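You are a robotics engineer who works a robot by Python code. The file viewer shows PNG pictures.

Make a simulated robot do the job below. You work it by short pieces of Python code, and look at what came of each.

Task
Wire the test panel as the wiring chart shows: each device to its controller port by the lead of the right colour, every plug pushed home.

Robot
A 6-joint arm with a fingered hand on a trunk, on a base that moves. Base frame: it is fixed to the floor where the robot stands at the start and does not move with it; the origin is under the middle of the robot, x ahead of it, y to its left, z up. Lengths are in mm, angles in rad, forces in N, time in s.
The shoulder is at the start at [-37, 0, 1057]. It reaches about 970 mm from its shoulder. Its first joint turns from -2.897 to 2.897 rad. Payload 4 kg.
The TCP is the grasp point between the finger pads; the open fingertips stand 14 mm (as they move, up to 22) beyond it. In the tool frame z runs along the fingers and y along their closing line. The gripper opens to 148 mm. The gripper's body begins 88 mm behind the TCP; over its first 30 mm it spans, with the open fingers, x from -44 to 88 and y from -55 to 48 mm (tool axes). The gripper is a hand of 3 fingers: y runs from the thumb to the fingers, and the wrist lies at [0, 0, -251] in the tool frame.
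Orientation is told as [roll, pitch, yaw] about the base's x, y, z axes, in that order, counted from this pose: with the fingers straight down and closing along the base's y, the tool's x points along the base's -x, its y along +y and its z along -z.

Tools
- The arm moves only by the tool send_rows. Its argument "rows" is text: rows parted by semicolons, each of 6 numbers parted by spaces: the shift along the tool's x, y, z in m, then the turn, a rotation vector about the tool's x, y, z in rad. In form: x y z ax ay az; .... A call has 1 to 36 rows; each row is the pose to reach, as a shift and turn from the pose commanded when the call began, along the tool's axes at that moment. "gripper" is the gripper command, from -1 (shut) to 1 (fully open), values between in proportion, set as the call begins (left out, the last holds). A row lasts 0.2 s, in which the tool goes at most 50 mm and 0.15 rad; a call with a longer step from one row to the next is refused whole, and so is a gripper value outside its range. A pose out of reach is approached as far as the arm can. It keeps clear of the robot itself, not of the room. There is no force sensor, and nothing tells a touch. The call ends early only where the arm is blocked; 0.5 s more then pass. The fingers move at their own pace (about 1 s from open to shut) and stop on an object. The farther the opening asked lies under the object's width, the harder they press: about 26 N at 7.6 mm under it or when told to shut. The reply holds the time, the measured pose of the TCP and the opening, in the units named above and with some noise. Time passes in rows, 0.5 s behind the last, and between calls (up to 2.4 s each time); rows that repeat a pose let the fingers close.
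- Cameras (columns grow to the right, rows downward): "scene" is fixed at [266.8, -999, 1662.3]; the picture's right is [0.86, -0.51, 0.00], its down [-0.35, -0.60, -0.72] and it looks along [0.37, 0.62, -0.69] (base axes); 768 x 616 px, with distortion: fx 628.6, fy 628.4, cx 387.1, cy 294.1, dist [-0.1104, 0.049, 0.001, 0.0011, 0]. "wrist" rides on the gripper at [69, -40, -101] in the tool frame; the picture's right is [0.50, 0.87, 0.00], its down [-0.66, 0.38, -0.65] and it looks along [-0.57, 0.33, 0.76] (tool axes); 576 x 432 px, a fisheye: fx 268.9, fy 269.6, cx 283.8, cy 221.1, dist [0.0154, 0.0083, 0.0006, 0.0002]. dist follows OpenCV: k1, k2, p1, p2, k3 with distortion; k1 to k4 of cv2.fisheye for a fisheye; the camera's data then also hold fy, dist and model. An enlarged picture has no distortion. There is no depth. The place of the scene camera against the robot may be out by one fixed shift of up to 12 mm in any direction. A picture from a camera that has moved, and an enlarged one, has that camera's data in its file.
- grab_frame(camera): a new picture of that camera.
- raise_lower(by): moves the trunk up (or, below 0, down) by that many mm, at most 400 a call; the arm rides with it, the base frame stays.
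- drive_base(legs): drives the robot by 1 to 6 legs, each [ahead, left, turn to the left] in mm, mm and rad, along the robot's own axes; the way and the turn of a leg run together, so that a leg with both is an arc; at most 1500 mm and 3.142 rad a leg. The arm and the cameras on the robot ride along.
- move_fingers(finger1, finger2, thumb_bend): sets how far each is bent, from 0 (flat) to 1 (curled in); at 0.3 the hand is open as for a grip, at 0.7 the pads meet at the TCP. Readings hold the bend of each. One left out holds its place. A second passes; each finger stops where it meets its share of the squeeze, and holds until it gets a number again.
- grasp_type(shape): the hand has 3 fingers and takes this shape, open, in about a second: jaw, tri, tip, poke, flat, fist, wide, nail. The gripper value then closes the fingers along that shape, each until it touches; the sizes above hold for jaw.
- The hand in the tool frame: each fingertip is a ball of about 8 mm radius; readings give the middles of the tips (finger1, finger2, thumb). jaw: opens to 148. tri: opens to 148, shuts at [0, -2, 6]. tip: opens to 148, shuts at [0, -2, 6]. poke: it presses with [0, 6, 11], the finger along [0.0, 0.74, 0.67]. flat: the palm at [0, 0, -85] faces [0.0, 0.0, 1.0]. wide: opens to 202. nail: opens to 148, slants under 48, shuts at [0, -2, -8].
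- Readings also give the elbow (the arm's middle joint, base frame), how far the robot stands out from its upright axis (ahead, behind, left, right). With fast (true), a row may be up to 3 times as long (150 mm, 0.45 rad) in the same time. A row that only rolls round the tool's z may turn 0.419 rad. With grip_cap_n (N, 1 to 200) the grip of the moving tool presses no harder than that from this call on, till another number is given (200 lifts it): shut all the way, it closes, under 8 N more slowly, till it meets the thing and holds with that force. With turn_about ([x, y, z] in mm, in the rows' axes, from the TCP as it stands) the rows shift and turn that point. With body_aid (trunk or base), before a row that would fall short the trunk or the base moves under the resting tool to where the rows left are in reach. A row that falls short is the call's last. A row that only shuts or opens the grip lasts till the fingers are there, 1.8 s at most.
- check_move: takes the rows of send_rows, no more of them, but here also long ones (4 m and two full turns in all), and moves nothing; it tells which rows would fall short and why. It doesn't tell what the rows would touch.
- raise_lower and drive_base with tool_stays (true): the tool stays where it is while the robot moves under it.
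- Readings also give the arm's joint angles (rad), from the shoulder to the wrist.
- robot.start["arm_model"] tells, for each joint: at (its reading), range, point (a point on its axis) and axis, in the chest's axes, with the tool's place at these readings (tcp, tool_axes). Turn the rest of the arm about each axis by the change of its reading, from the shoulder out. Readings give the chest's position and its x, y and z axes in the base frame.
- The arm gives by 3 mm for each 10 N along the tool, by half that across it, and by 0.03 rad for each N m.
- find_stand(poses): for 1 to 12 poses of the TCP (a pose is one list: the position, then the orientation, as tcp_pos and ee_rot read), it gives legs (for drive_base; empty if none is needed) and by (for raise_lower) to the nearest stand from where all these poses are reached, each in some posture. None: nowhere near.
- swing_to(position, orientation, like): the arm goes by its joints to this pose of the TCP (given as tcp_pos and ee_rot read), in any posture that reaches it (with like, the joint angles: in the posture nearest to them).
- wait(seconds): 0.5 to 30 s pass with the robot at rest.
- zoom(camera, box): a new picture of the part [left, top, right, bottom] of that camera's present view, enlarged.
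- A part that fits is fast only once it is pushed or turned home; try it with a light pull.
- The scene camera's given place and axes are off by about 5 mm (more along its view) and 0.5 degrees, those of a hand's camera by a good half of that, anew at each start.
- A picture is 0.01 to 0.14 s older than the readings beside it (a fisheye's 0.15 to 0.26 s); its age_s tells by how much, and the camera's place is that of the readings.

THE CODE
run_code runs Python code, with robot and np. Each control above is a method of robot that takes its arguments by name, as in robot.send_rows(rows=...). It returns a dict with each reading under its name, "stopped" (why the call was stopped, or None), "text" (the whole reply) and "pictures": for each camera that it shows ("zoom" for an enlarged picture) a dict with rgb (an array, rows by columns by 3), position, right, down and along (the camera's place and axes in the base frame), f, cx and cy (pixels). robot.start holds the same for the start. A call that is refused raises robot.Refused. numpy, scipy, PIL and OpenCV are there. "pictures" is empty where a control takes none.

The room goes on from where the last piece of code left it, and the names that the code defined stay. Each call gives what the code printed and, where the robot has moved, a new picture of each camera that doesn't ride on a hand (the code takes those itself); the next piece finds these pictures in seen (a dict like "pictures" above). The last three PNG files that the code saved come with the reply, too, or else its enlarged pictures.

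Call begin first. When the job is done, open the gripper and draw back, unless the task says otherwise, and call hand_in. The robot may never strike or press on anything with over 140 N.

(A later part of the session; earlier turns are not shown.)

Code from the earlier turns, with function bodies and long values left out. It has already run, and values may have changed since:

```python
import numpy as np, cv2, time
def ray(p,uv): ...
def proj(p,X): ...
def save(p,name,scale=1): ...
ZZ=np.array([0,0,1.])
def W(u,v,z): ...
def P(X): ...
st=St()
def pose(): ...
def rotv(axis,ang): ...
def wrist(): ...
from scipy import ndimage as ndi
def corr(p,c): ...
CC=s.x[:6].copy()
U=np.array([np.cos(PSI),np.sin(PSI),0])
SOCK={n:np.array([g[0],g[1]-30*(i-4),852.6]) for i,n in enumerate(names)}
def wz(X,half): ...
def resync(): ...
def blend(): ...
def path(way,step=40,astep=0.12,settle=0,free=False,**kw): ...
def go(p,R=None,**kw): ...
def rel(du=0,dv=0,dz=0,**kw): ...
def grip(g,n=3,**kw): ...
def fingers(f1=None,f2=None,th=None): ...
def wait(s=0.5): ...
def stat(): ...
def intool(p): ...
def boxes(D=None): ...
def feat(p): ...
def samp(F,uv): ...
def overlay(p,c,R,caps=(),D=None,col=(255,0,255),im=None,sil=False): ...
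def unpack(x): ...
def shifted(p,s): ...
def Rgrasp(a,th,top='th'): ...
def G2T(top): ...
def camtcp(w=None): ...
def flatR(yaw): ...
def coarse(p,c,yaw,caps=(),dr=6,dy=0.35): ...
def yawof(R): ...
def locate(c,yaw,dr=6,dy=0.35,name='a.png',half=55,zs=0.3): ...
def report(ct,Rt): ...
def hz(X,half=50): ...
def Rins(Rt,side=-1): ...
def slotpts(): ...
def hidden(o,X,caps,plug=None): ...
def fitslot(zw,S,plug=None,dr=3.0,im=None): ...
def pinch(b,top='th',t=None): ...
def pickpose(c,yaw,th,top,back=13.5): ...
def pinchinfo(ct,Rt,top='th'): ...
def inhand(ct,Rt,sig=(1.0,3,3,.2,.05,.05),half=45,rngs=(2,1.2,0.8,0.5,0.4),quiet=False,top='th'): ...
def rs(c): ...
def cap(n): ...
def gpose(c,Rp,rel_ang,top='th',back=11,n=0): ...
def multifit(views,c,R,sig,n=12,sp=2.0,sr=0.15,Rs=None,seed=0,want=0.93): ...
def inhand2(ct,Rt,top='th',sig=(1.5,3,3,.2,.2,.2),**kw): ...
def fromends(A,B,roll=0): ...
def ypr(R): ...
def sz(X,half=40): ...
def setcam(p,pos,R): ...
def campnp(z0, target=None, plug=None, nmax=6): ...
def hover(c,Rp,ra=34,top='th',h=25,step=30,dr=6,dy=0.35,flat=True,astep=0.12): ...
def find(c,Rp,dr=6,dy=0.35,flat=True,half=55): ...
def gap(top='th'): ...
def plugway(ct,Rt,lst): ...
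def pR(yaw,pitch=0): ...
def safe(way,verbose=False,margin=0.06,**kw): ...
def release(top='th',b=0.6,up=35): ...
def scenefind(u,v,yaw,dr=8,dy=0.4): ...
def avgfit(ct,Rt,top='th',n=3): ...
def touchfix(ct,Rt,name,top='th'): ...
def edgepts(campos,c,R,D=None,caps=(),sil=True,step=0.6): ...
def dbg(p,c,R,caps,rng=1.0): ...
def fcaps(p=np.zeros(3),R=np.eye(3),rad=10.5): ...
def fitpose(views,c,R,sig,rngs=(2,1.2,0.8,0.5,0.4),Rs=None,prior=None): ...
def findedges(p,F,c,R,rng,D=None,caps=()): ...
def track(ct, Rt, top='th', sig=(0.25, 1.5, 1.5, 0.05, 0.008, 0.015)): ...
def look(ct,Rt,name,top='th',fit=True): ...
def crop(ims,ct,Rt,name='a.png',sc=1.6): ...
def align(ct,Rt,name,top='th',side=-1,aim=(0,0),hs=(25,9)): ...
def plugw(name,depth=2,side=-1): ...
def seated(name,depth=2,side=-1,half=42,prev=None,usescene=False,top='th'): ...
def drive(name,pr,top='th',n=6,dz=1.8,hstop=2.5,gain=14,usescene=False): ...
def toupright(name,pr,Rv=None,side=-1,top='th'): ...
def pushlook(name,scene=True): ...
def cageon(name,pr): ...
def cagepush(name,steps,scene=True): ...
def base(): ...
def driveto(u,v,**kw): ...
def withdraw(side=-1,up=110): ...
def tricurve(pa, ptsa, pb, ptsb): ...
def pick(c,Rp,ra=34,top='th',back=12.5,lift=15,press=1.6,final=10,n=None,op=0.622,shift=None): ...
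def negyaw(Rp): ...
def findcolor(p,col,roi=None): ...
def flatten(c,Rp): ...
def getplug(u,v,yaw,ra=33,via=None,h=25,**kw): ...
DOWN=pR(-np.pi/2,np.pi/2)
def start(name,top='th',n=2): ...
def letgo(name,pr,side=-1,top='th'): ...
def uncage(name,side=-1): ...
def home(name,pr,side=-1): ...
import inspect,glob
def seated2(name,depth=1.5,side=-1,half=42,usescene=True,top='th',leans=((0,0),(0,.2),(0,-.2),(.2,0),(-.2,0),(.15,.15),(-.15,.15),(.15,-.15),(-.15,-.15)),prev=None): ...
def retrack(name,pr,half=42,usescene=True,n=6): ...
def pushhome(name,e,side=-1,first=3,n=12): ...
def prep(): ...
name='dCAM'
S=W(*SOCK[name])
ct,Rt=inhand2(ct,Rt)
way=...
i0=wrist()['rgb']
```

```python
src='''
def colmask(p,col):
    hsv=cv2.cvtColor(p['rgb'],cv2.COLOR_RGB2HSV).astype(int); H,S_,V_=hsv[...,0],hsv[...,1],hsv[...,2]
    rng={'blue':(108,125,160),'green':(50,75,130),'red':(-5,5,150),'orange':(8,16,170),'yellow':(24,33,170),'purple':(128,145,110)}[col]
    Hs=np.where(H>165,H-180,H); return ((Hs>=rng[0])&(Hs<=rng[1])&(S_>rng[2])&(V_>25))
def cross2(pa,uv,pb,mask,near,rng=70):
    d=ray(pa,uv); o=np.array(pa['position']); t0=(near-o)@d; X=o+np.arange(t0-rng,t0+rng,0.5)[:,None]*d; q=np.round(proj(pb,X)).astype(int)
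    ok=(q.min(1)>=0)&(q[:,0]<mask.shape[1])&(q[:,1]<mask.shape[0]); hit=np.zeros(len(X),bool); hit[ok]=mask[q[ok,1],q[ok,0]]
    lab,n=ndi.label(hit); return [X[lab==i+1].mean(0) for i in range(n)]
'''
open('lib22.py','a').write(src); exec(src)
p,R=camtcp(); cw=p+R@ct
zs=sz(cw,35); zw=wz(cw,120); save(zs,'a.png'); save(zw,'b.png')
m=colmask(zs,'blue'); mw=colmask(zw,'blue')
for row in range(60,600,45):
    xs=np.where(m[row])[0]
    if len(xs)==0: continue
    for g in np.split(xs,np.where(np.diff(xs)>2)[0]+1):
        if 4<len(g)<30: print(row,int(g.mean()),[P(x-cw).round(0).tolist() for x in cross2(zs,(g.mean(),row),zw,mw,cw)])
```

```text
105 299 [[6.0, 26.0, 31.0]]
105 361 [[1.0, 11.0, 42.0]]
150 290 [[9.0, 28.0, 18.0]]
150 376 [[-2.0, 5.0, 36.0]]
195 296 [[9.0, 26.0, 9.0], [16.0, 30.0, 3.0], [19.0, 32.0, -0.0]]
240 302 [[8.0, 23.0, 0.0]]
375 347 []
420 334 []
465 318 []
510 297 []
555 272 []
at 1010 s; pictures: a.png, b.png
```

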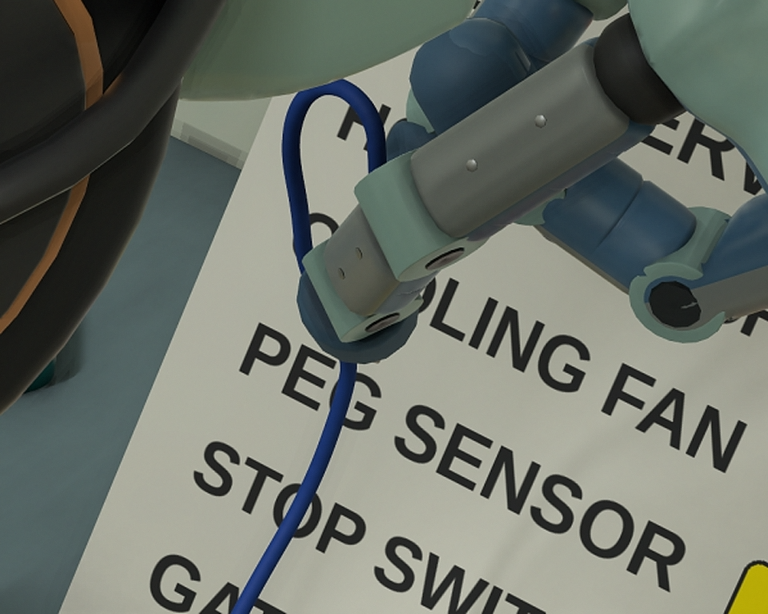

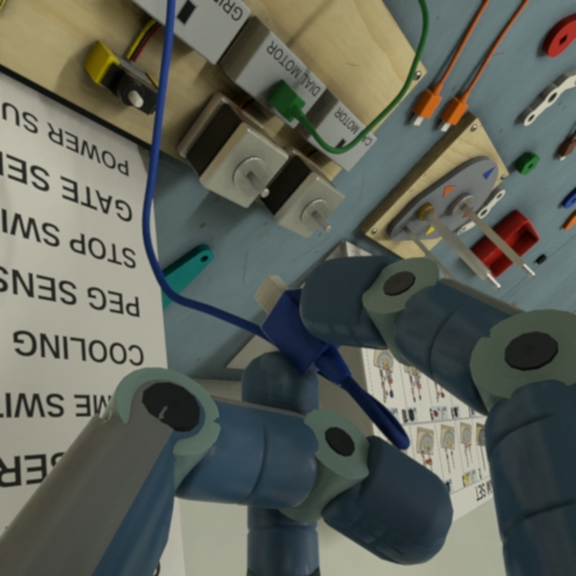

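```python
way=plugway(ct,Rt,[(W(645,-660,1060),pR(-0.55,0.9)),(W(645,-560,1040),pR(-0.55,0.9)),(W(635,-470,1000),pR(-0.55,0.9))])
safe(way,step=20,astep=0.08,verbose=True); wait(0.5); i0=wrist()['rgb']; save(sz(W(620,-520,970),90),'a.png')
save(i0,'b.png',1.2)
```

```text
[[ 0.26  0.62  0.    0.96  0.49  1.67 -2.25  0.  ]
 [ 0.22  0.59  0.    0.96  0.38  1.65 -2.35  0.  ]
 [ 0.17  0.54  0.    0.99  0.27  1.6  -2.46  0.  ]
 [ 0.12  0.49  0.    1.05  0.17  1.52 -2.56  0.  ]
 [ 0.07  0.43  0.    1.13  0.06  1.43 -2.65  0.  ]
 [-0.02  0.42  0.    1.16  0.05  1.4  -2.56  0.  ]
 [-0.11  0.44  0.    1.16  0.03  1.38 -2.46  0.  ]
 [-0.2   0.45  0.    1.2   0.02  1.32 -2.38  0.  ]
 [-0.28  0.48  0.    1.21  0.    1.28 -2.3   0.  ]] [-0.28  0.48  0.    1.21  0.    1.28 -2.3   0.  ]
at 1016 s; pictures: scene, a.png, b.png
```

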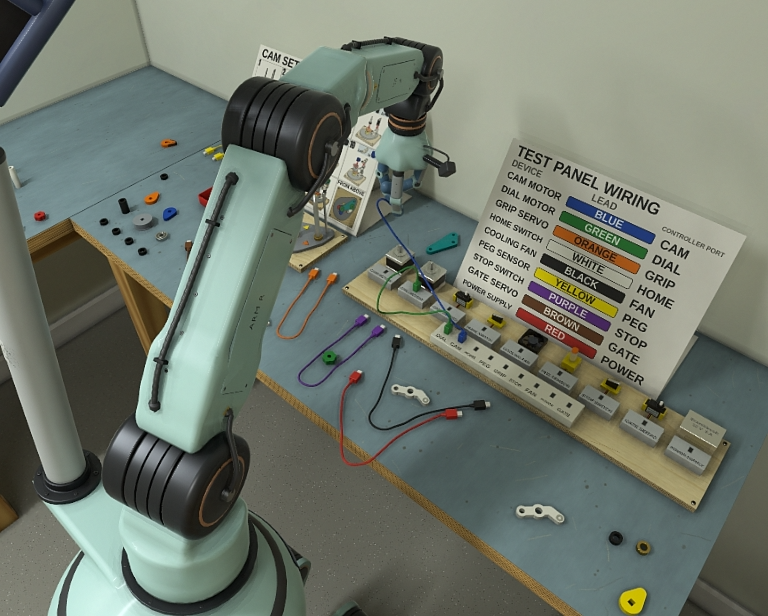

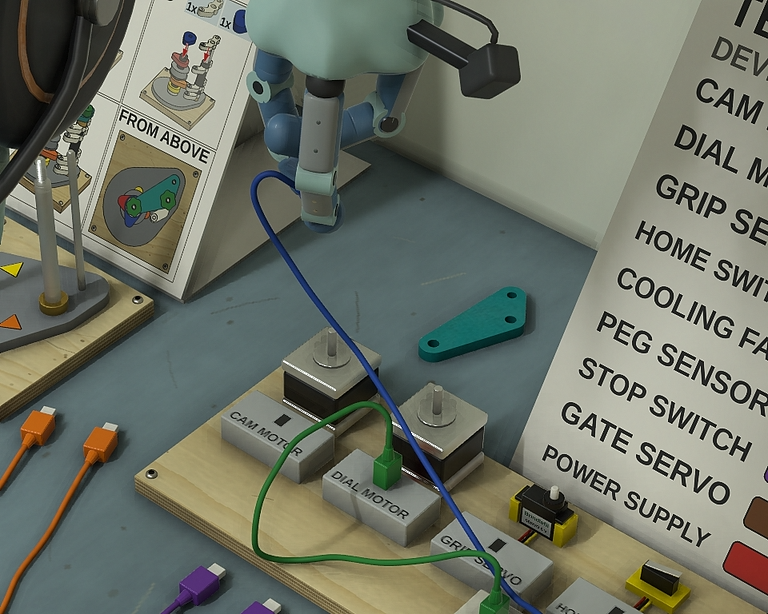

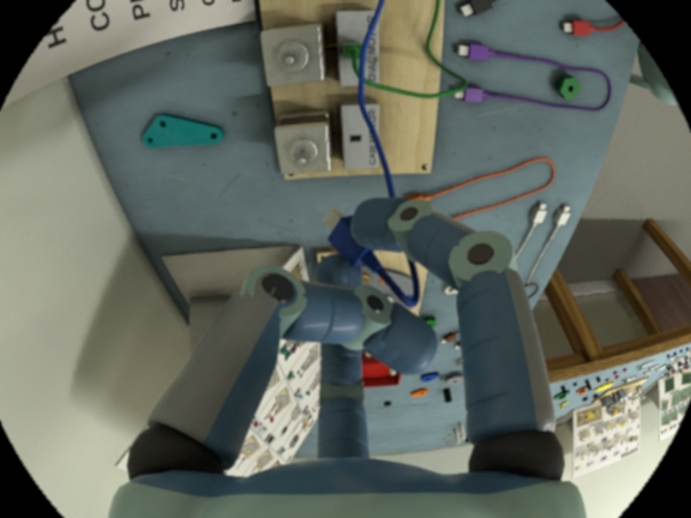

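```python
way=plugway(ct,Rt,[(W(635,-455,960),pR(-0.7,1.2)),(W(632,-452,935),pR(-1.1,1.5)),(S+ZZ*62+W(5,0,0),DOWN)])
safe(way,step=15,astep=0.07); wait(0.5); ct,Rt=inhand2(ct,Rt); save(wrist(),'b.png',1.2); save(sz(S+W(0,-40,50),70),'a.png')
```

```text
sh [-0.68 -1.24 15.86] ang 46.4 ax_x -0.008 n_x -0.024 {'n': 115, 'good': 0.89} tips in plug frame [[-12.7, -14.3, 1.7], [-12.2, 11.8, 2.5]]
at 1021 s; pictures: scene, b.png, a.png
```

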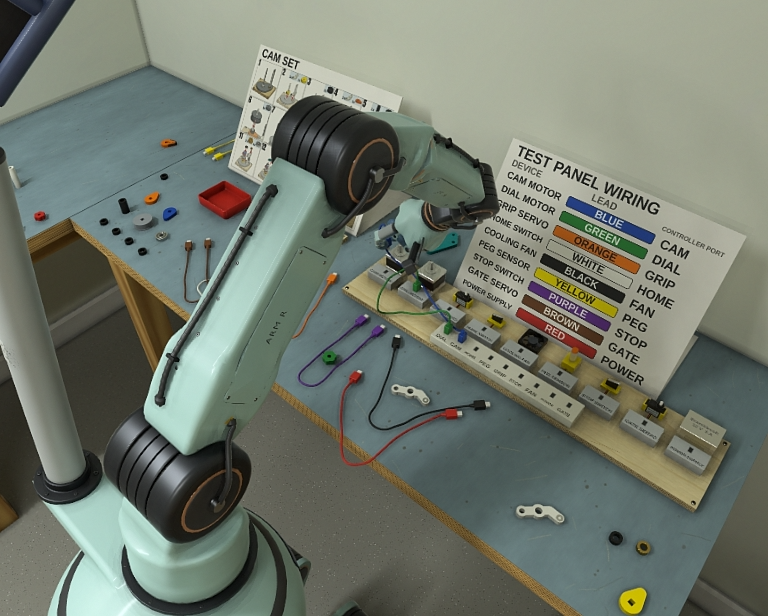

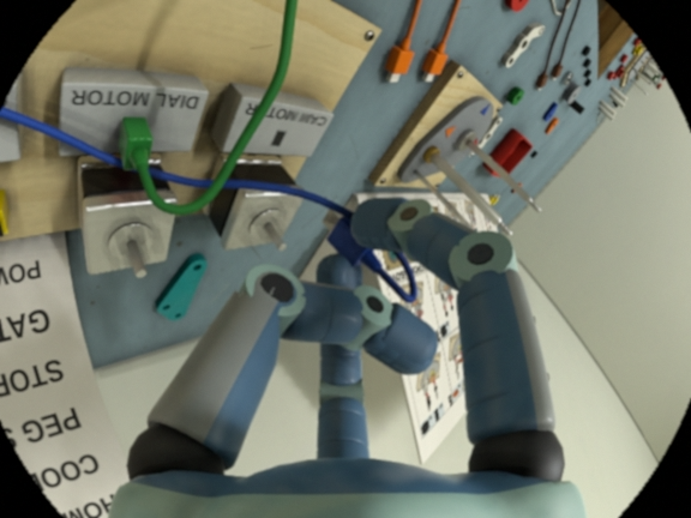

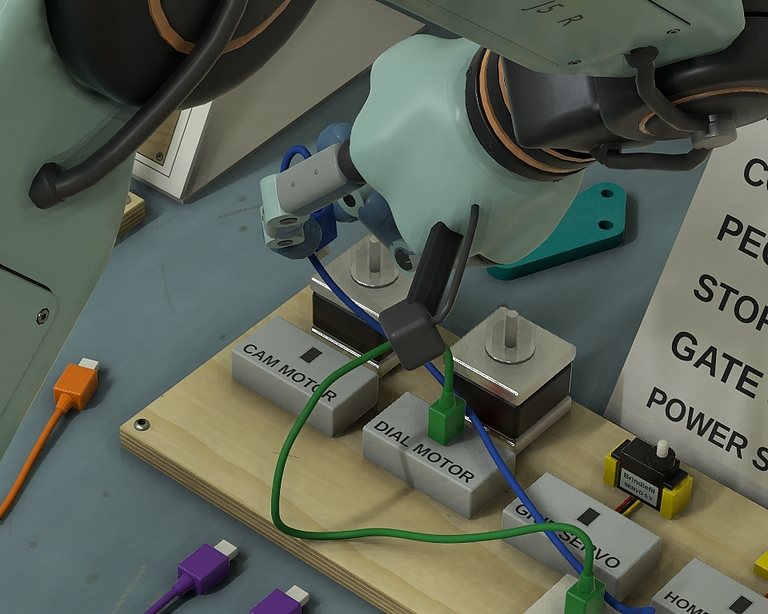

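```python
def tipway(ct,Rt,lst): return plugway(ct,Rt,[(np.asarray(t)-8*Rp[:,0],Rp) for t,Rp in lst])
way=tipway(ct,Rt,[(S+ZZ*58,pR(-0.65,1.05)),(S+ZZ*30+W(-3,0,0),pR(-0.65,1.05))])
safe(way,step=12,astep=0.07); wait(0.5); i0=wrist()['rgb']
way=tipway(ct,Rt,[(S+ZZ*14+W(-3,0,0),pR(-0.65,1.05))])
safe(way,step=6,astep=0.07); wait(0.5); save(np.hstack([i0,wrist()['rgb']]),'b.png',1.1); save(sz(S+W(0,-10,30),45),'a.png')
```

```text
at 1027 s; pictures: scene, b.png, a.png
```

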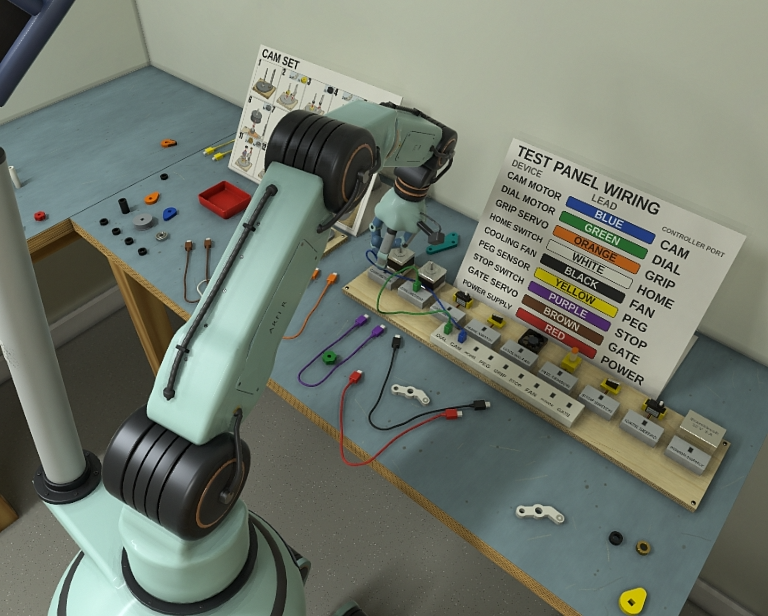

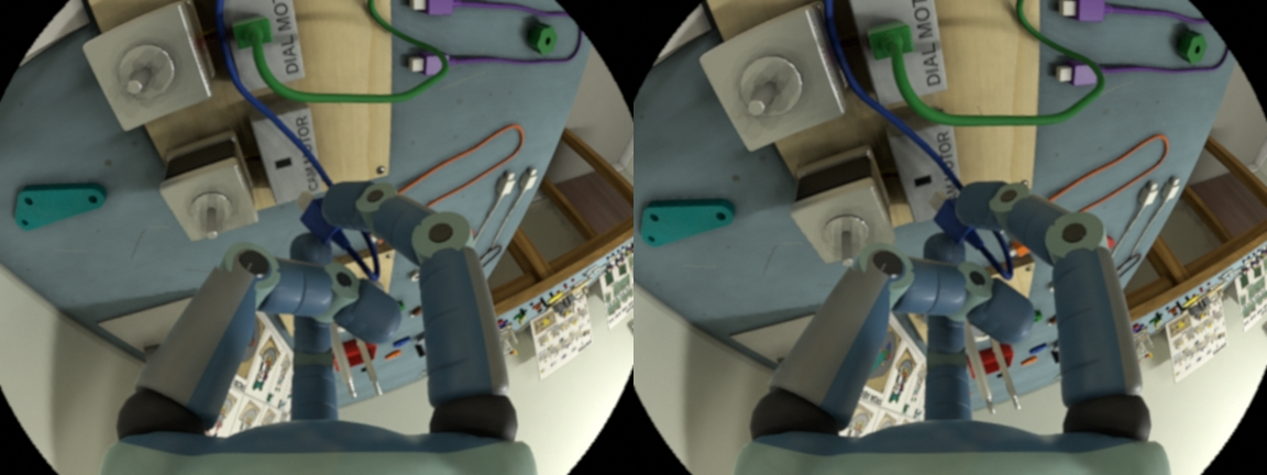

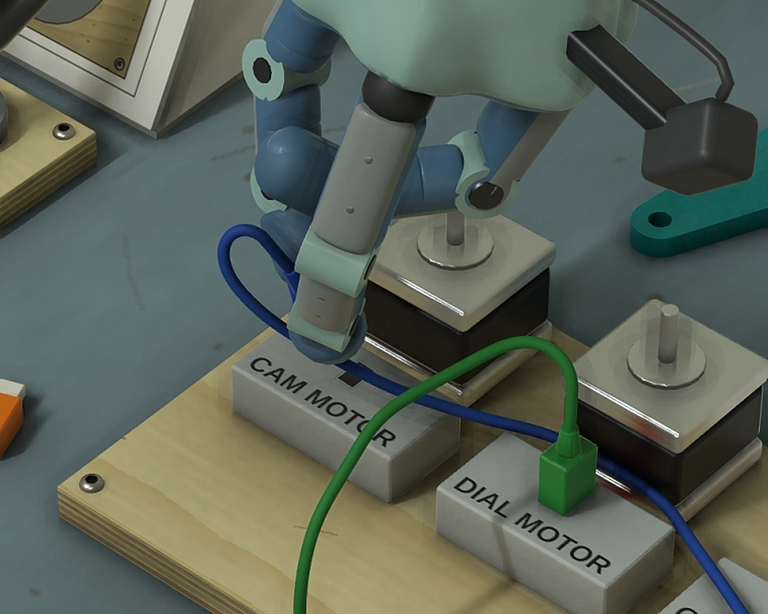

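```python
ct,Rt=inhand2(ct,Rt)
way=tipway(ct,Rt,[(S+ZZ*6+W(-5,0,0),pR(-0.7,1.15)),(S+ZZ*4+W(-5,0,0),pR(-1.2,1.4)),(S+ZZ*4+W(-4,0,0),DOWN),(S+ZZ*4+W(1,0,0),DOWN)])
safe(way,step=5,astep=0.06); wait(0.5); ct,Rt=avgfit(ct,Rt); ct,Rt=look(ct,Rt,name,fit=False); save(st.im,'b.png'); save(sz(S+W(0,-10,20),35),'a.png'); save(wrist(),'c.png',1.2)
```

```text
sh [ 0.   -1.57 15.15] ang 47.0 ax_x 0.012 n_x -0.052 {'n': 118, 'good': 1.0} tips in plug frame [[-12.1, -13.9, 0.8], [-12.1, 12.2, 2.3]]
avgfit [-0.09 -1.94 15.01] sd [0.07 0.05 0.12] {'n': 126, 'good': 0.74} tips in plug frame [[-12.4, -13.7, 1.7], [-12.1, 12.4, 1.6]]
tip [1.49 0.13 3.24] diff [ 0.32  0.77 -0.59] lean [ 0.014 -0.039] tw -0.064 moved [0.23 0.17 0.05] 0.93 pnp 0 None False
at 1032 s; pictures: scene, b.png, a.png, c.png
```

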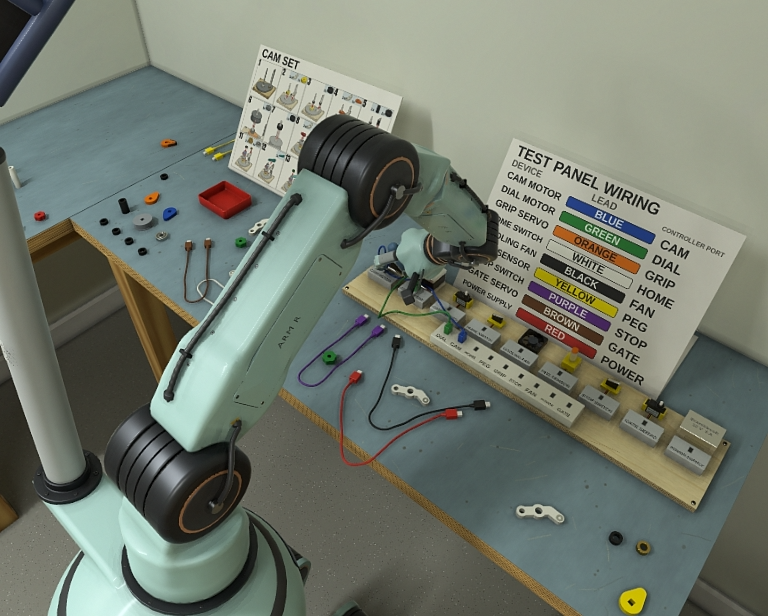

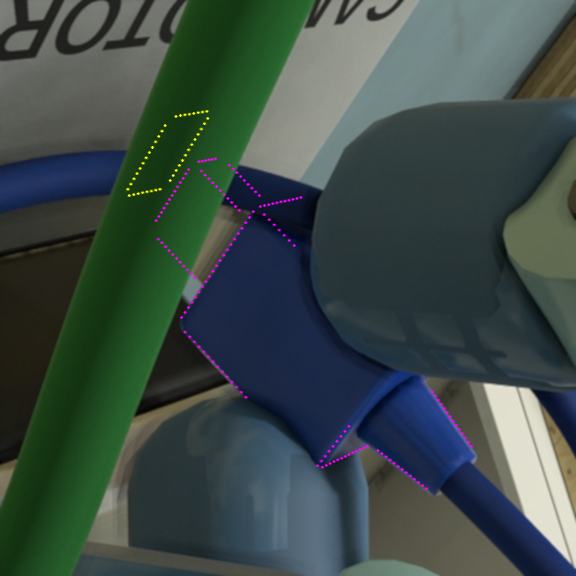

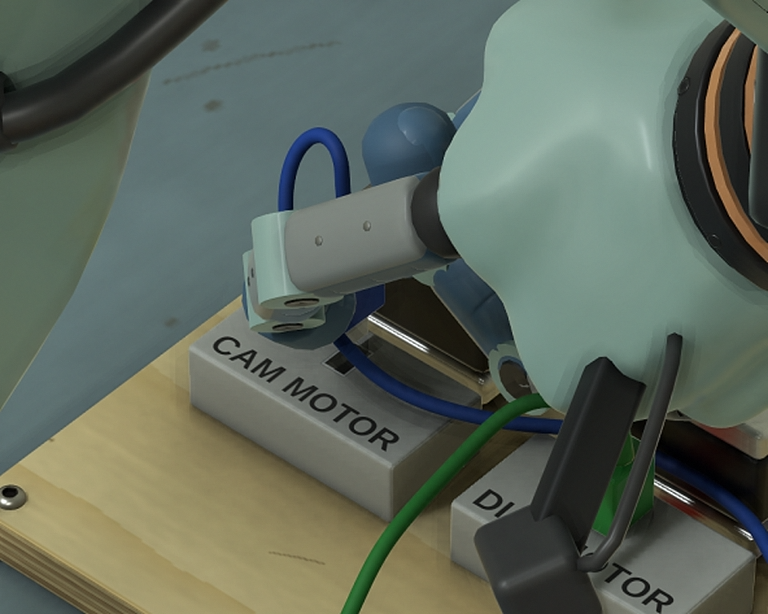

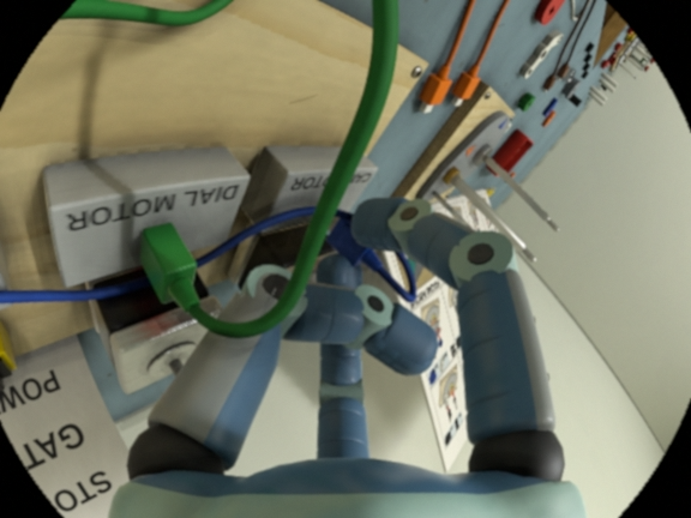

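```python
way=tipway(ct,Rt,[(S+ZZ*20,pR(-1.2,1.3)),(S+ZZ*70,pR(-0.8,1.1)),(W(615,-480,1010),pR(-0.8,1.1)),(W(540,-480,1010),pR(-0.8,1.1)),(W(530,-450,960),pR(-0.8,1.1))])
safe(way,step=18,astep=0.08); wait(0.5)
zs=sz(W(580,-520,880),60); zw=wz(W(580,-520,880),110); save(zs,'a.png'); save(zw,'b.png',1.2)
m=colmask(zs,'green'); mw=colmask(zw,'green')
from scipy.ndimage import distance_transform_edt as edt
def ridge(m,step=30):
    d=edt(m); pts=np.argwhere((d>=ndi.maximum_filter(d,3))&(d>1.9)); out=[]
    for y,x in pts:
        if all((x-a)**2+(y-b)**2>step**2 for a,b in out): out.append((x,y))
    return out
for uv in ridge(m,45): print(uv,[P(x).round(0).tolist() for x in cross2(zs,uv,zw,mw,W(580,-520,870),90) if x[2]>822])
```

```text
Traceback (most recent call last):
  File "code150", line 3, in <module>
    zs=sz(W(580,-520,880),60); zw=wz(W(580,-520,880),110); save(zs,'a.png'); save(zw,'b.png',1.2)
                                  ~~^^^^^^^^^^^^^^^^^^^^^
  File "code15", line 10, in wz
    return corr(zoom('wrist',[uv[0]-half,uv[1]-half,uv[0]+half,uv[1]+half]),CC)
                ~~~~^^^^^^^^^^^^^^^^^^^^^^^^^^^^^^^^^^^^^^^^^^^^^^^^^^^^^^^
Refused: -51 is not a number from 0 to 432
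at 1038 s; pictures: scene, 2235_zoom.png
```

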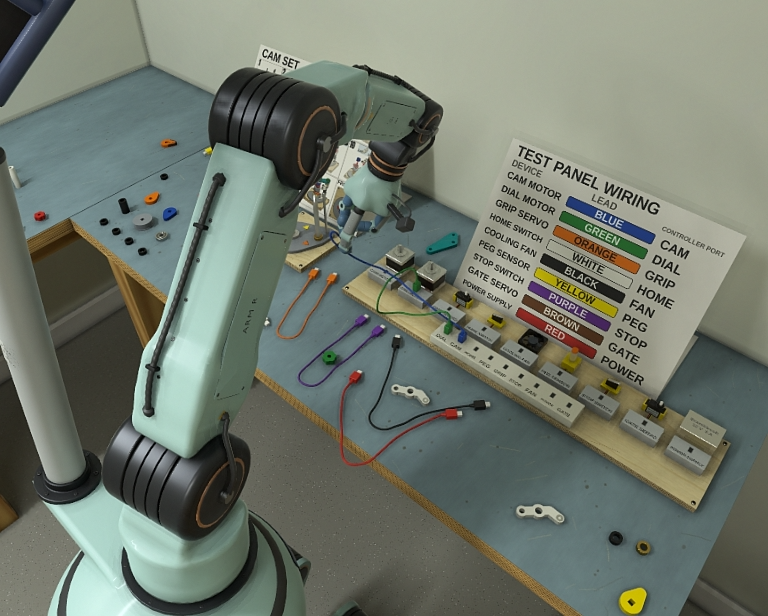

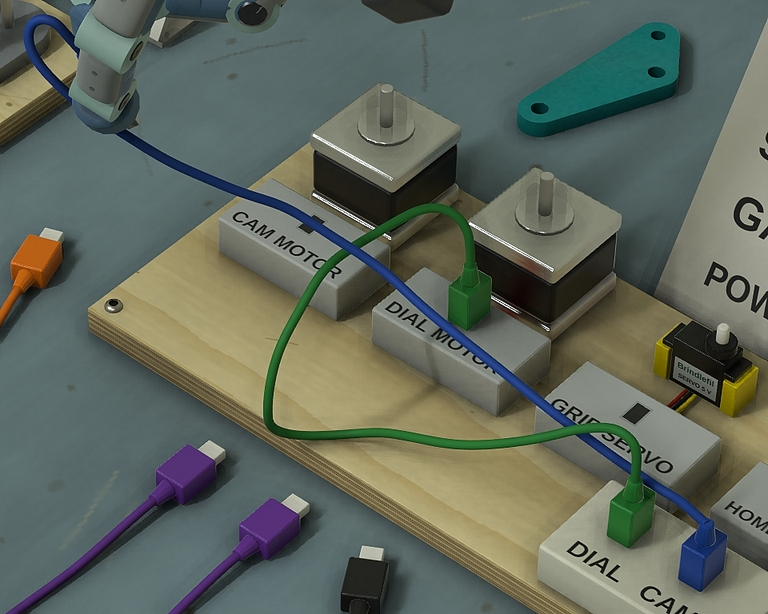

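```python
src='''
from scipy.ndimage import distance_transform_edt as edt
def ridge(m,step=30,dmin=1.9):
    d=edt(m); pts=np.argwhere((d>=ndi.maximum_filter(d,3))&(d>dmin)); out=[]
    for y,x in pts:
        if all((x-a)**2+(y-b)**2>step**2 for a,b in out): out.append((int(x),int(y)))
    return out
def wfull(): return corr(wrist(),CC)
'''
open('lib22.py','a').write(src); exec(src)
zw=wfull(); save(zw,'b.png',1.3)
m=colmask(zs,'green'); mw=colmask(zw,'green')
for uv in ridge(m,45): print(uv,[P(x).round(0).tolist() for x in cross2(zs,uv,zw,mw,W(580,-520,870),90) if x[2]>822])
```

```text
(425, 208) [[610.0, -514.0, 904.0]]
(384, 228) [[547.0, -546.0, 957.0], [594.0, -508.0, 902.0], [597.0, -505.0, 898.0]]
(466, 230) [[607.0, -534.0, 908.0], [621.0, -524.0, 892.0]]
(342, 254) [[543.0, -531.0, 939.0], [575.0, -505.0, 901.0]]
(469, 280) [[621.0, -526.0, 869.0], [649.0, -505.0, 837.0]]
(311, 289) [[537.0, -523.0, 923.0], [556.0, -507.0, 899.0], [559.0, -504.0, 895.0]]
(288, 329) [[533.0, -516.0, 902.0], [535.0, -515.0, 900.0], [537.0, -513.0, 897.0], [538.0, -512.0, 896.0], [538.0, -512.0, 895.0], [543.0, -508.0, 890.0]]
(272, 372) [[533.0, -509.0, 877.0], [538.0, -505.0, 871.0], [542.0, -501.0, 864.0], [543.0, -500.0, 863.0]]
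(267, 417) [[533.0, -507.0, 853.0], [533.0, -506.0, 852.0], [547.0, -494.0, 834.0], [548.0, -493.0, 832.0], [552.0, -490.0, 827.0], [555.0, -486.0, 822.0]]
(594, 427) []
(359, 432) [[559.0, -527.0, 839.0]]
(309, 435) [[548.0, -513.0, 836.0]]
(408, 436) []
(546, 436) []
(493, 443) []
(635, 448) []
(632, 493) []
at 1038 s; pictures: b.png
```

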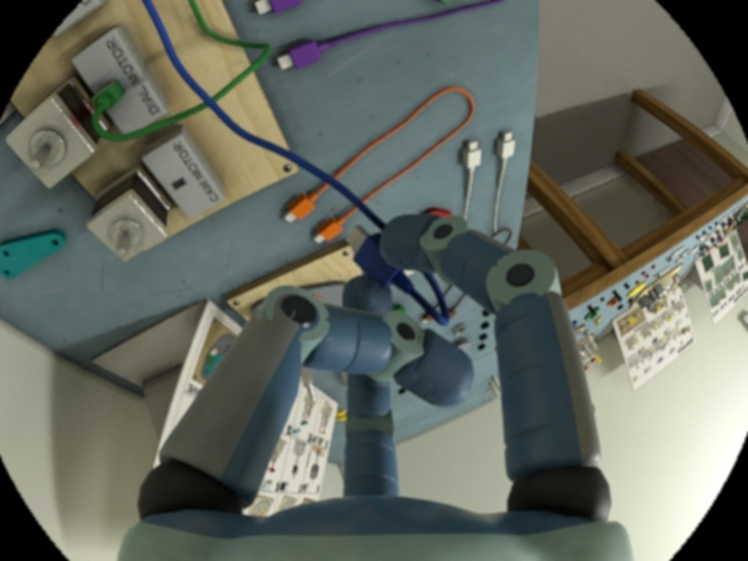

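```python
way=tipway(ct,Rt,[(W(560,-455,915),pR(-1.1,1.4)),(W(570,-465,886),DOWN),(W(570,-525,880),DOWN),(W(570,-552,866),DOWN),(W(570,-520,868),DOWN),(W(575,-460,880),DOWN),(S+W(-15,0,22),DOWN),(S+W(0,0,18),DOWN)])
safe(way,step=12,astep=0.07); wait(0.5); ct,Rt=inhand2(ct,Rt); save(sz(S+W(0,-40,20),55),'a.png'); save(wrist(),'c.png',1.2)
```

```text
sh [-0.05 -2.27 14.8 ] ang 50.6 ax_x 0.002 n_x -0.034 {'n': 124, 'good': 0.92} tips in plug frame [[-12.4, -13.8, 1.0], [-12.2, 12.3, 2.1]]
at 1047 s; pictures: scene, a.png, c.png
```

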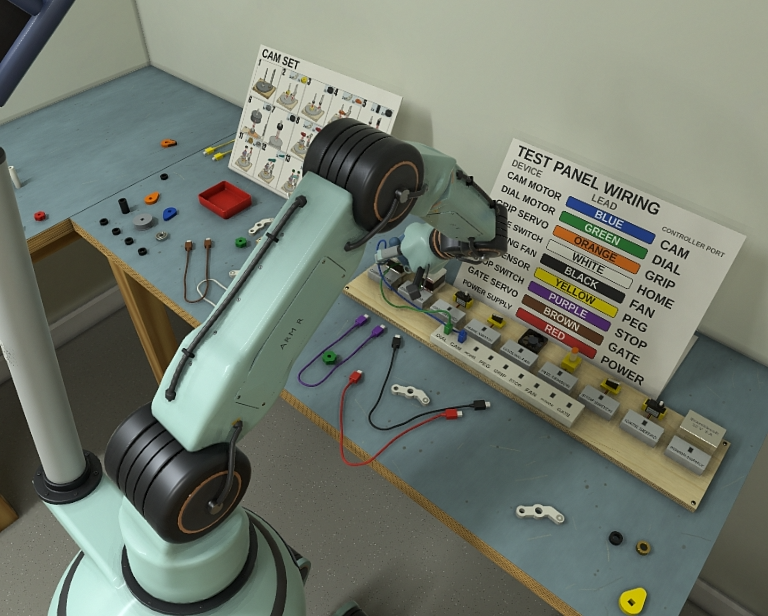

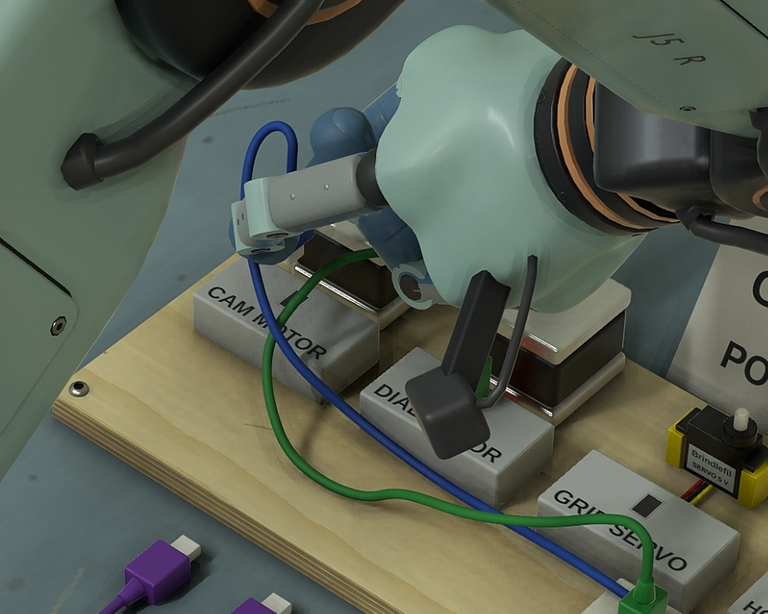

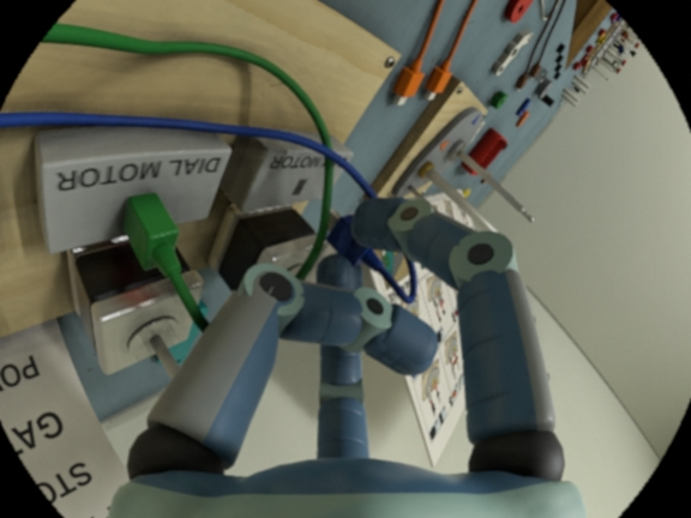

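```python
way=tipway(ct,Rt,[(W(590,-460,872),DOWN),(W(572,-480,866),DOWN),(W(570,-530,860),DOWN),(W(568,-562,856),DOWN),(W(568,-556,880),DOWN),(W(570,-550,935),DOWN)])
safe(way,step=12,astep=0.07); wait(0.5); i0=sz(S+W(0,-60,30),65)['rgb']
way=tipway(ct,Rt,[(W(590,-450,935),DOWN),(S+W(-20,4,40),DOWN),(S+W(0,0,22),DOWN)])
safe(way,step=14,astep=0.07); wait(0.5); ct,Rt=inhand2(ct,Rt); save(np.hstack([i0,sz(S+W(0,-60,30),65)['rgb']]),'a.png',0.8); save(wrist(),'c.png',1.2)
```

```text
sh [-0.02 -2.69 14.52] ang 52.4 ax_x -0.004 n_x -0.032 {'n': 126, 'good': 0.99} tips in plug frame [[-12.6, -13.7, 1.0], [-12.2, 12.4, 1.9]]
at 1057 s; pictures: scene, a.png, c.png
```

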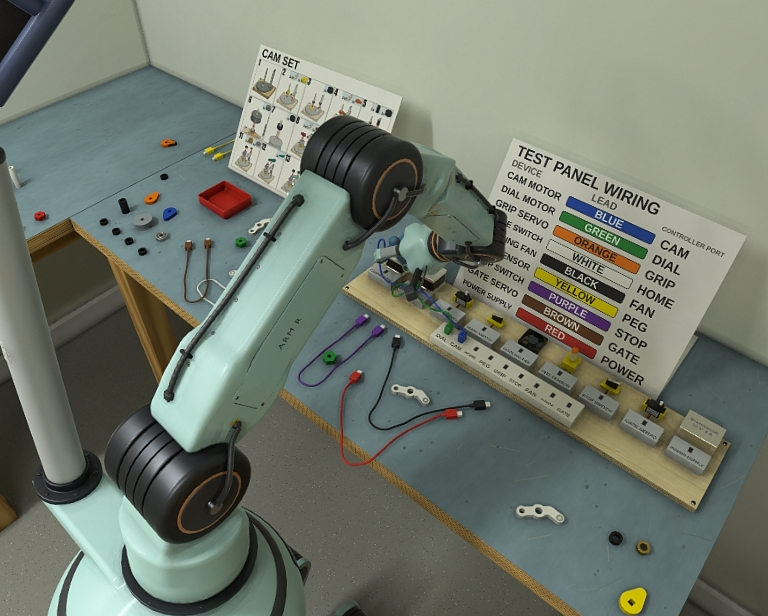

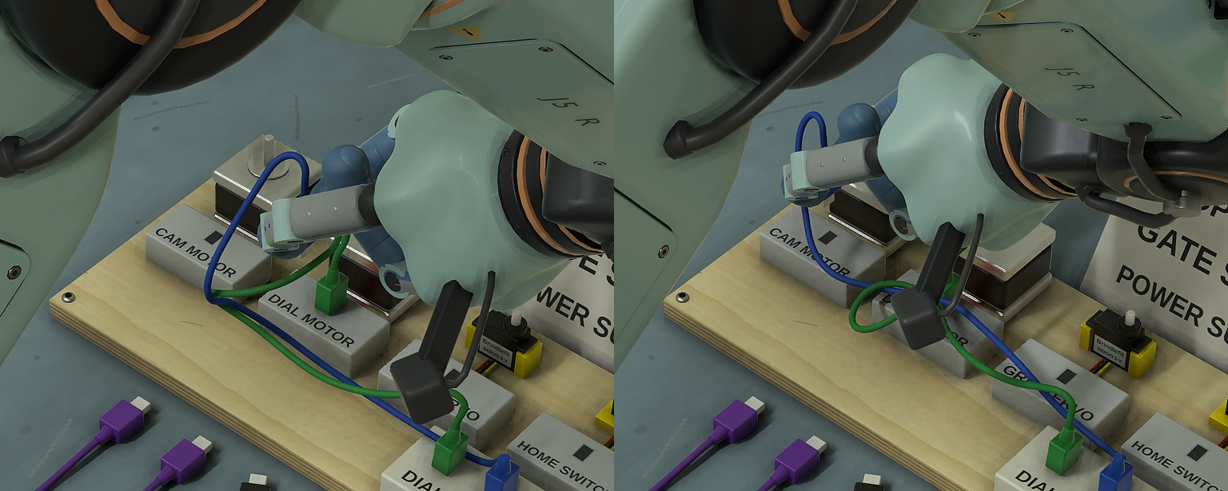

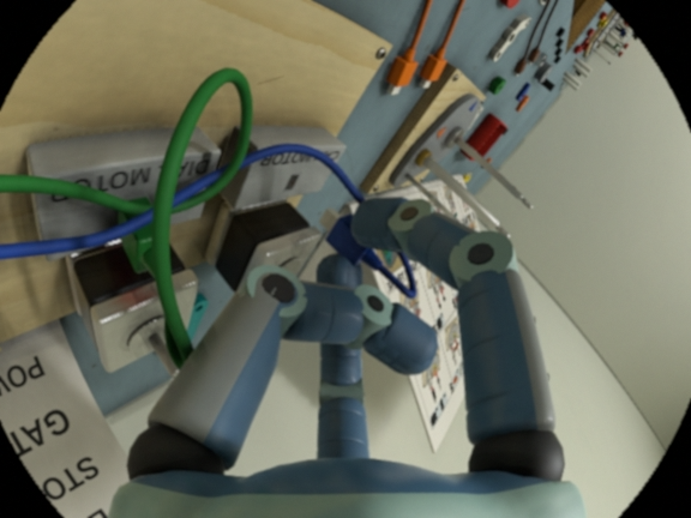

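```python
src='''
def tipway(ct,Rt,lst): return plugway(ct,Rt,[(np.asarray(t)-8*Rp[:,0],Rp) for t,Rp in lst])
def swivel(ct,Rt,X,da,press=1.0,yaw=-np.pi/2):
    Rp=pR(yaw,np.pi/2-da); d=flatR(yaw)[:,0]; h=2.2*np.sin(da)
    safe(tipway(ct,Rt,[(X+ZZ*10,Rp),(X+ZZ*(h+3),Rp)]),step=6,astep=0.06); wait(0.5)
    ez=(camtcp()[0][2]+pose()[0][2])/2-st.cmd[0][2]; print('ez',round(ez,1))
    rel(0,0,-3-press-ez,step=2); wait(0.5); p,R=st.cmd; go(p+d*(20.5*np.sin(da)+0.8),R,step=1.5); wait(0.5); rel(0,0,10,step=4); wait(0.5)
    idx=[0,1]; T=np.array(st.r['fingertips'])[idx]; m=T.mean(0); M=rotv([1,0,0],-da*0.7)
    return inhand2(m+M@(ct-m),M@Rt)
'''
open('lib22.py','a').write(src); exec(src)
ct,Rt=swivel(ct,Rt,S+W(-2,14,0),0.3); save(st.im,'a.png')
```

```text
ez 0.1
sh [-0.01 -2.55 14.71] ang 52.7 ax_x 0.013 n_x -0.037 {'n': 122, 'good': 0.99} tips in plug frame [[-12.4, -13.9, 1.2], [-12.4, 12.2, 2.3]]
at 1064 s; pictures: scene, a.png
```

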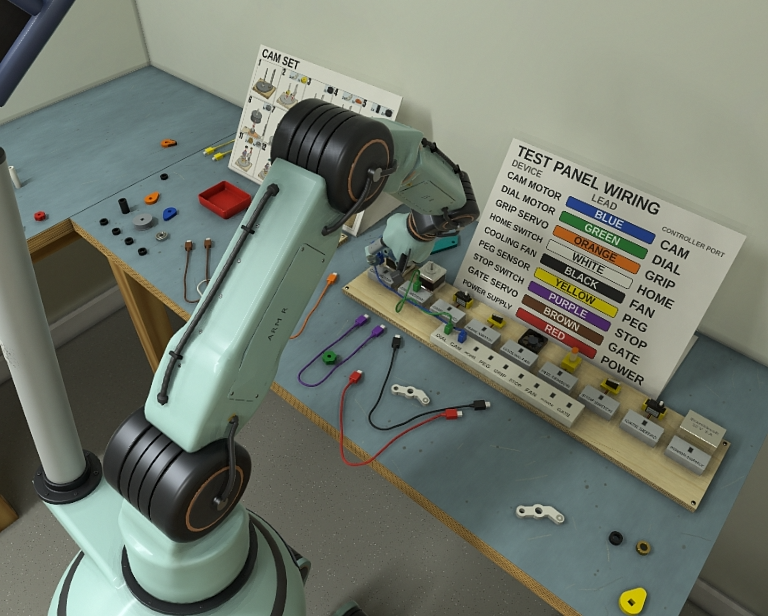

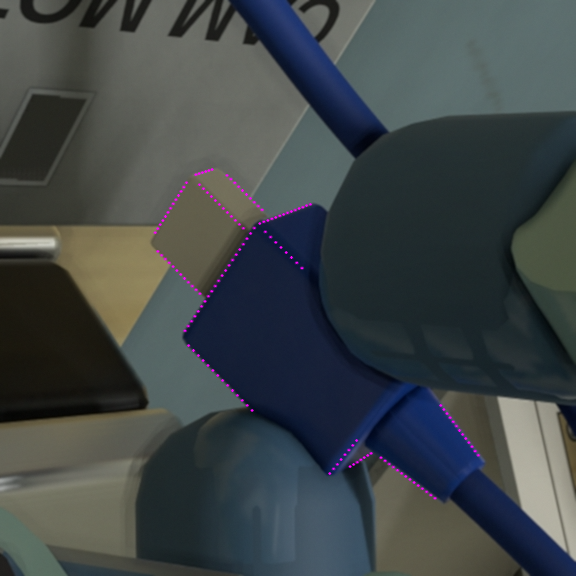

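```python
src='''
def align(ct,Rt,name,top='th',side=-1,aim=(-0.15,-0.15),hs=(25,9),tilt=0.0):
    S=W(*SOCK[name]); ims=[]
    RI=lambda Rt: rotv(U,side*tilt)@Rins(Rt,side)
    for h in hs:
        Ri=RI(Rt); tip=ct+8*Rt[:,0]
        safe([(S+ZZ*h-Ri@tip,Ri)],step=12,astep=0.06,free=(h>10)); wait(0.5)
        if h>10: ct,Rt=inhand2(ct,Rt,top,sig=(1,2,2,.15,.1,.1))
        ct,Rt=avgfit(ct,Rt,top)
    ct,Rt=look(ct,Rt,name,top,fit=False)
    dR=RI(Rt)@st.Rm.T; tip=ct+8*Rt[:,0]; p0,R0_=st.cmd; R1=dR@R0_
    go(p0+R0_@tip-R1@tip+W(aim[0]-st.d[0],aim[1]-st.d[1],4-st.d[2]),R1); wait(0.5); ct,Rt=look(ct,Rt,name,top)
    for h in (2.3+2*tilt,1.3+2*tilt):
        rel((aim[0]-st.d[0])*0.8,(aim[1]-st.d[1])*0.8,h-st.d[2]); wait(0.5); ct,Rt=look(ct,Rt,name,top)
    ims.append(st.im)
    rel((aim[0]-st.d[0])*0.7,(aim[1]-st.d[1])*0.7,-0.2-st.d[2]); wait(0.5); look(ct,Rt,name,top,fit=False); ims.append(st.im)
    rel(0,0,-1.2); wait(0.5); look(ct,Rt,name,top,fit=False); ims.append(st.im)
    crop(ims,ct,Rt)
    return ct,Rt
'''
open('lib22.py','a').write(src); exec(src)
print(P((rotv(U,-0.17)@Rins(Rt,-1)@Rt)[:,0]))
ct,Rt=align(ct,Rt,name,hs=(9,),tilt=0.17); save(sz(S+W(0,-30,15),40),'b.png')
```

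```text
[ 0.    -0.169 -0.986]
avgfit [ 0.04 -2.49 14.65] sd [0.08 0.04 0.13] {'n': 130, 'good': 0.99} tips in plug frame [[-12.4, -13.8, 1.2], [-12.4, 12.2, 2.1]]
tip [0.91 2.18 9.62] diff [0.95 2.09 0.56] lean [-0.    -0.161] tw -0.013 moved [0.14 0.09 0.01] 0.99 pnp 1 0.0 True
tip [-0.19 -1.54  4.53] diff [0.9  0.71 1.09] lean [ 0.006 -0.167] tw 0.005 moved [0.19 0.13 0.05] 1.0 pnp 0 None False
tip [-0.98  0.12  2.51] diff [0.08 1.25 0.96] lean [ 0.008 -0.167] tw 0.004 moved [0.13 0.08 0.03] 1.0 pnp 1 0.0 True
tip [ 0.34 -0.05  1.77] diff [0.74 1.3  1.09] lean [ 0.007 -0.167] tw 0.004 moved [0.21 0.15 0.04] 1.0 pnp 1 0.0 True
tip [ 0.31 -0.98 -0.14] diff [1.05 0.43 1.15] lean [ 0.008 -0.167] tw 0.003 moved [0.41 0.31 0.16] 0.99 pnp 0 None False
tip [ 0.16 -0.23 -0.44] diff [0.9  1.19 2.05] lean [ 0.007 -0.168] tw 0.004 moved [0.56 0.49 0.43] 0.98 pnp 0 None False
at 1071 s; pictures: scene, a.png, b.png
```

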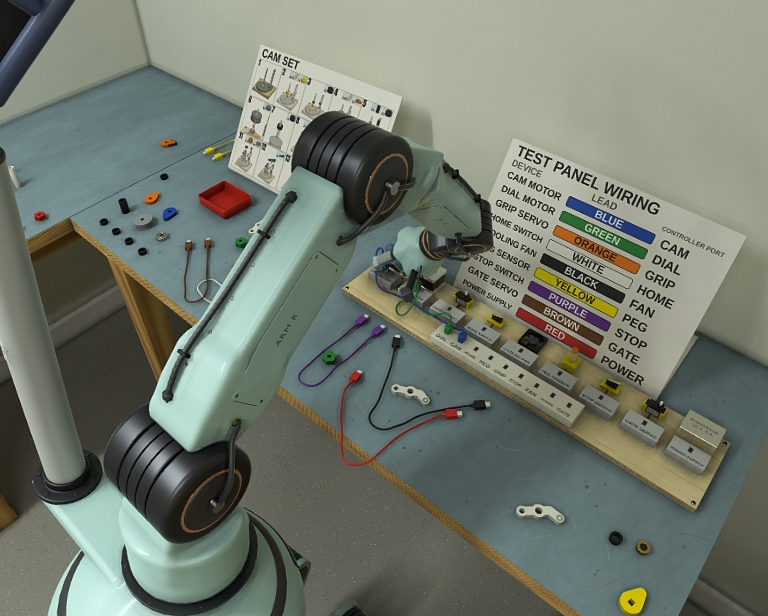

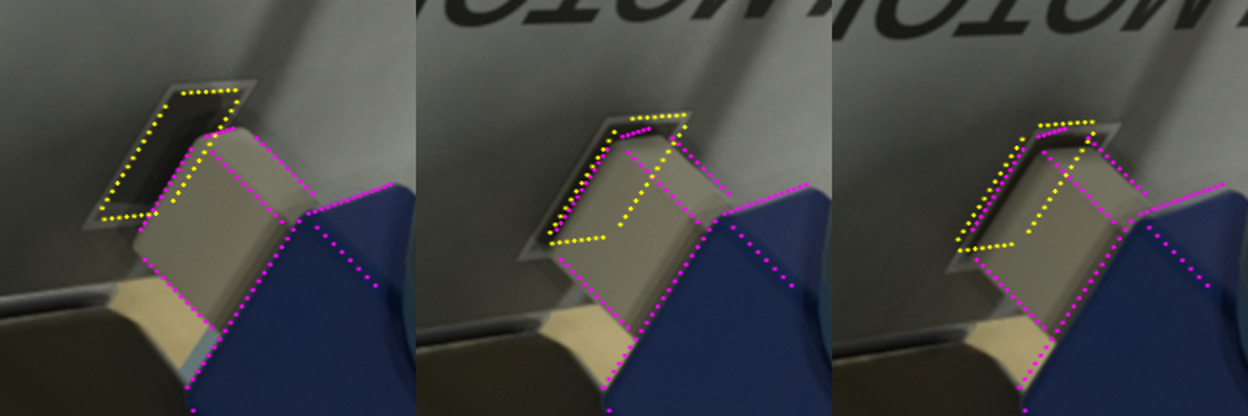

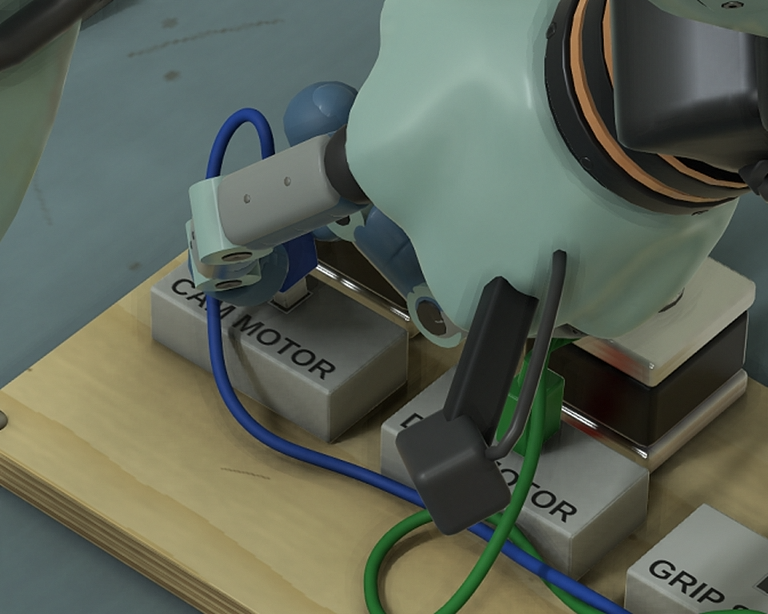

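```python
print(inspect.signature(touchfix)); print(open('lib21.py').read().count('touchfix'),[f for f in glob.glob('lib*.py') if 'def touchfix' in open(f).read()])
zs=sz(S+ZZ*3,8); zw=wz(S+ZZ*3,24)
save(np.hstack([cv2.resize((np.clip(zs['rgb']/170.,0,1)**0.7*255).astype(np.uint8),(720,576)),(np.clip(zw['rgb']/130.,0,1)**0.7*255).astype(np.uint8)]),'a.png')
```

```text
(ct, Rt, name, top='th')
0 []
at 1071 s; pictures: a.png
```

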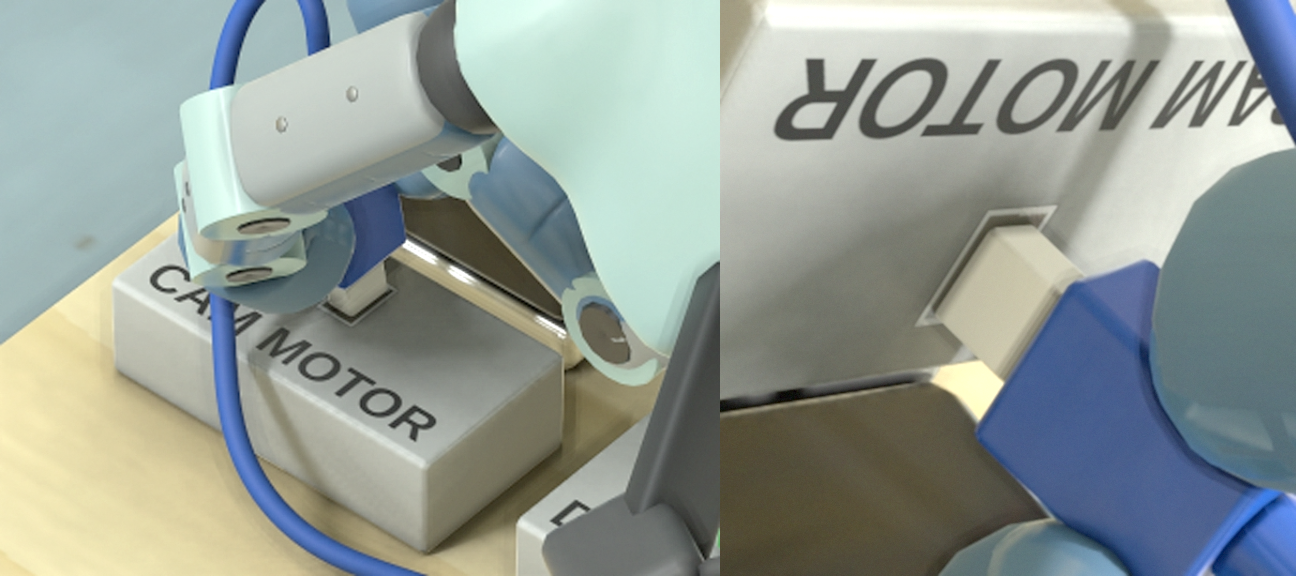

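```python
ims=[]
for i in range(2):
    rel(-0.25,-1.5,0,step=1.5); wait(0.5); ct,Rt=look(ct,Rt,name); ims.append(st.im)
crop(ims,ct,Rt,sc=2)
```

```text
tip [ 0.35 -0.27 -0.79] diff [0.92 1.89 1.08] lean [ 0.027 -0.136] tw 0.011 moved [0.95 0.84 0.7 ] 0.99 pnp 1 0.0 True
tip [-0.39 -0.32 -1.86] diff [ 0.12  1.63 -0.1 ] lean [ 0.036 -0.066] tw 0.014 moved [1.06 0.75 0.3 ] 0.99 pnp 0 None False
at 1073 s; pictures: scene, a.png
```

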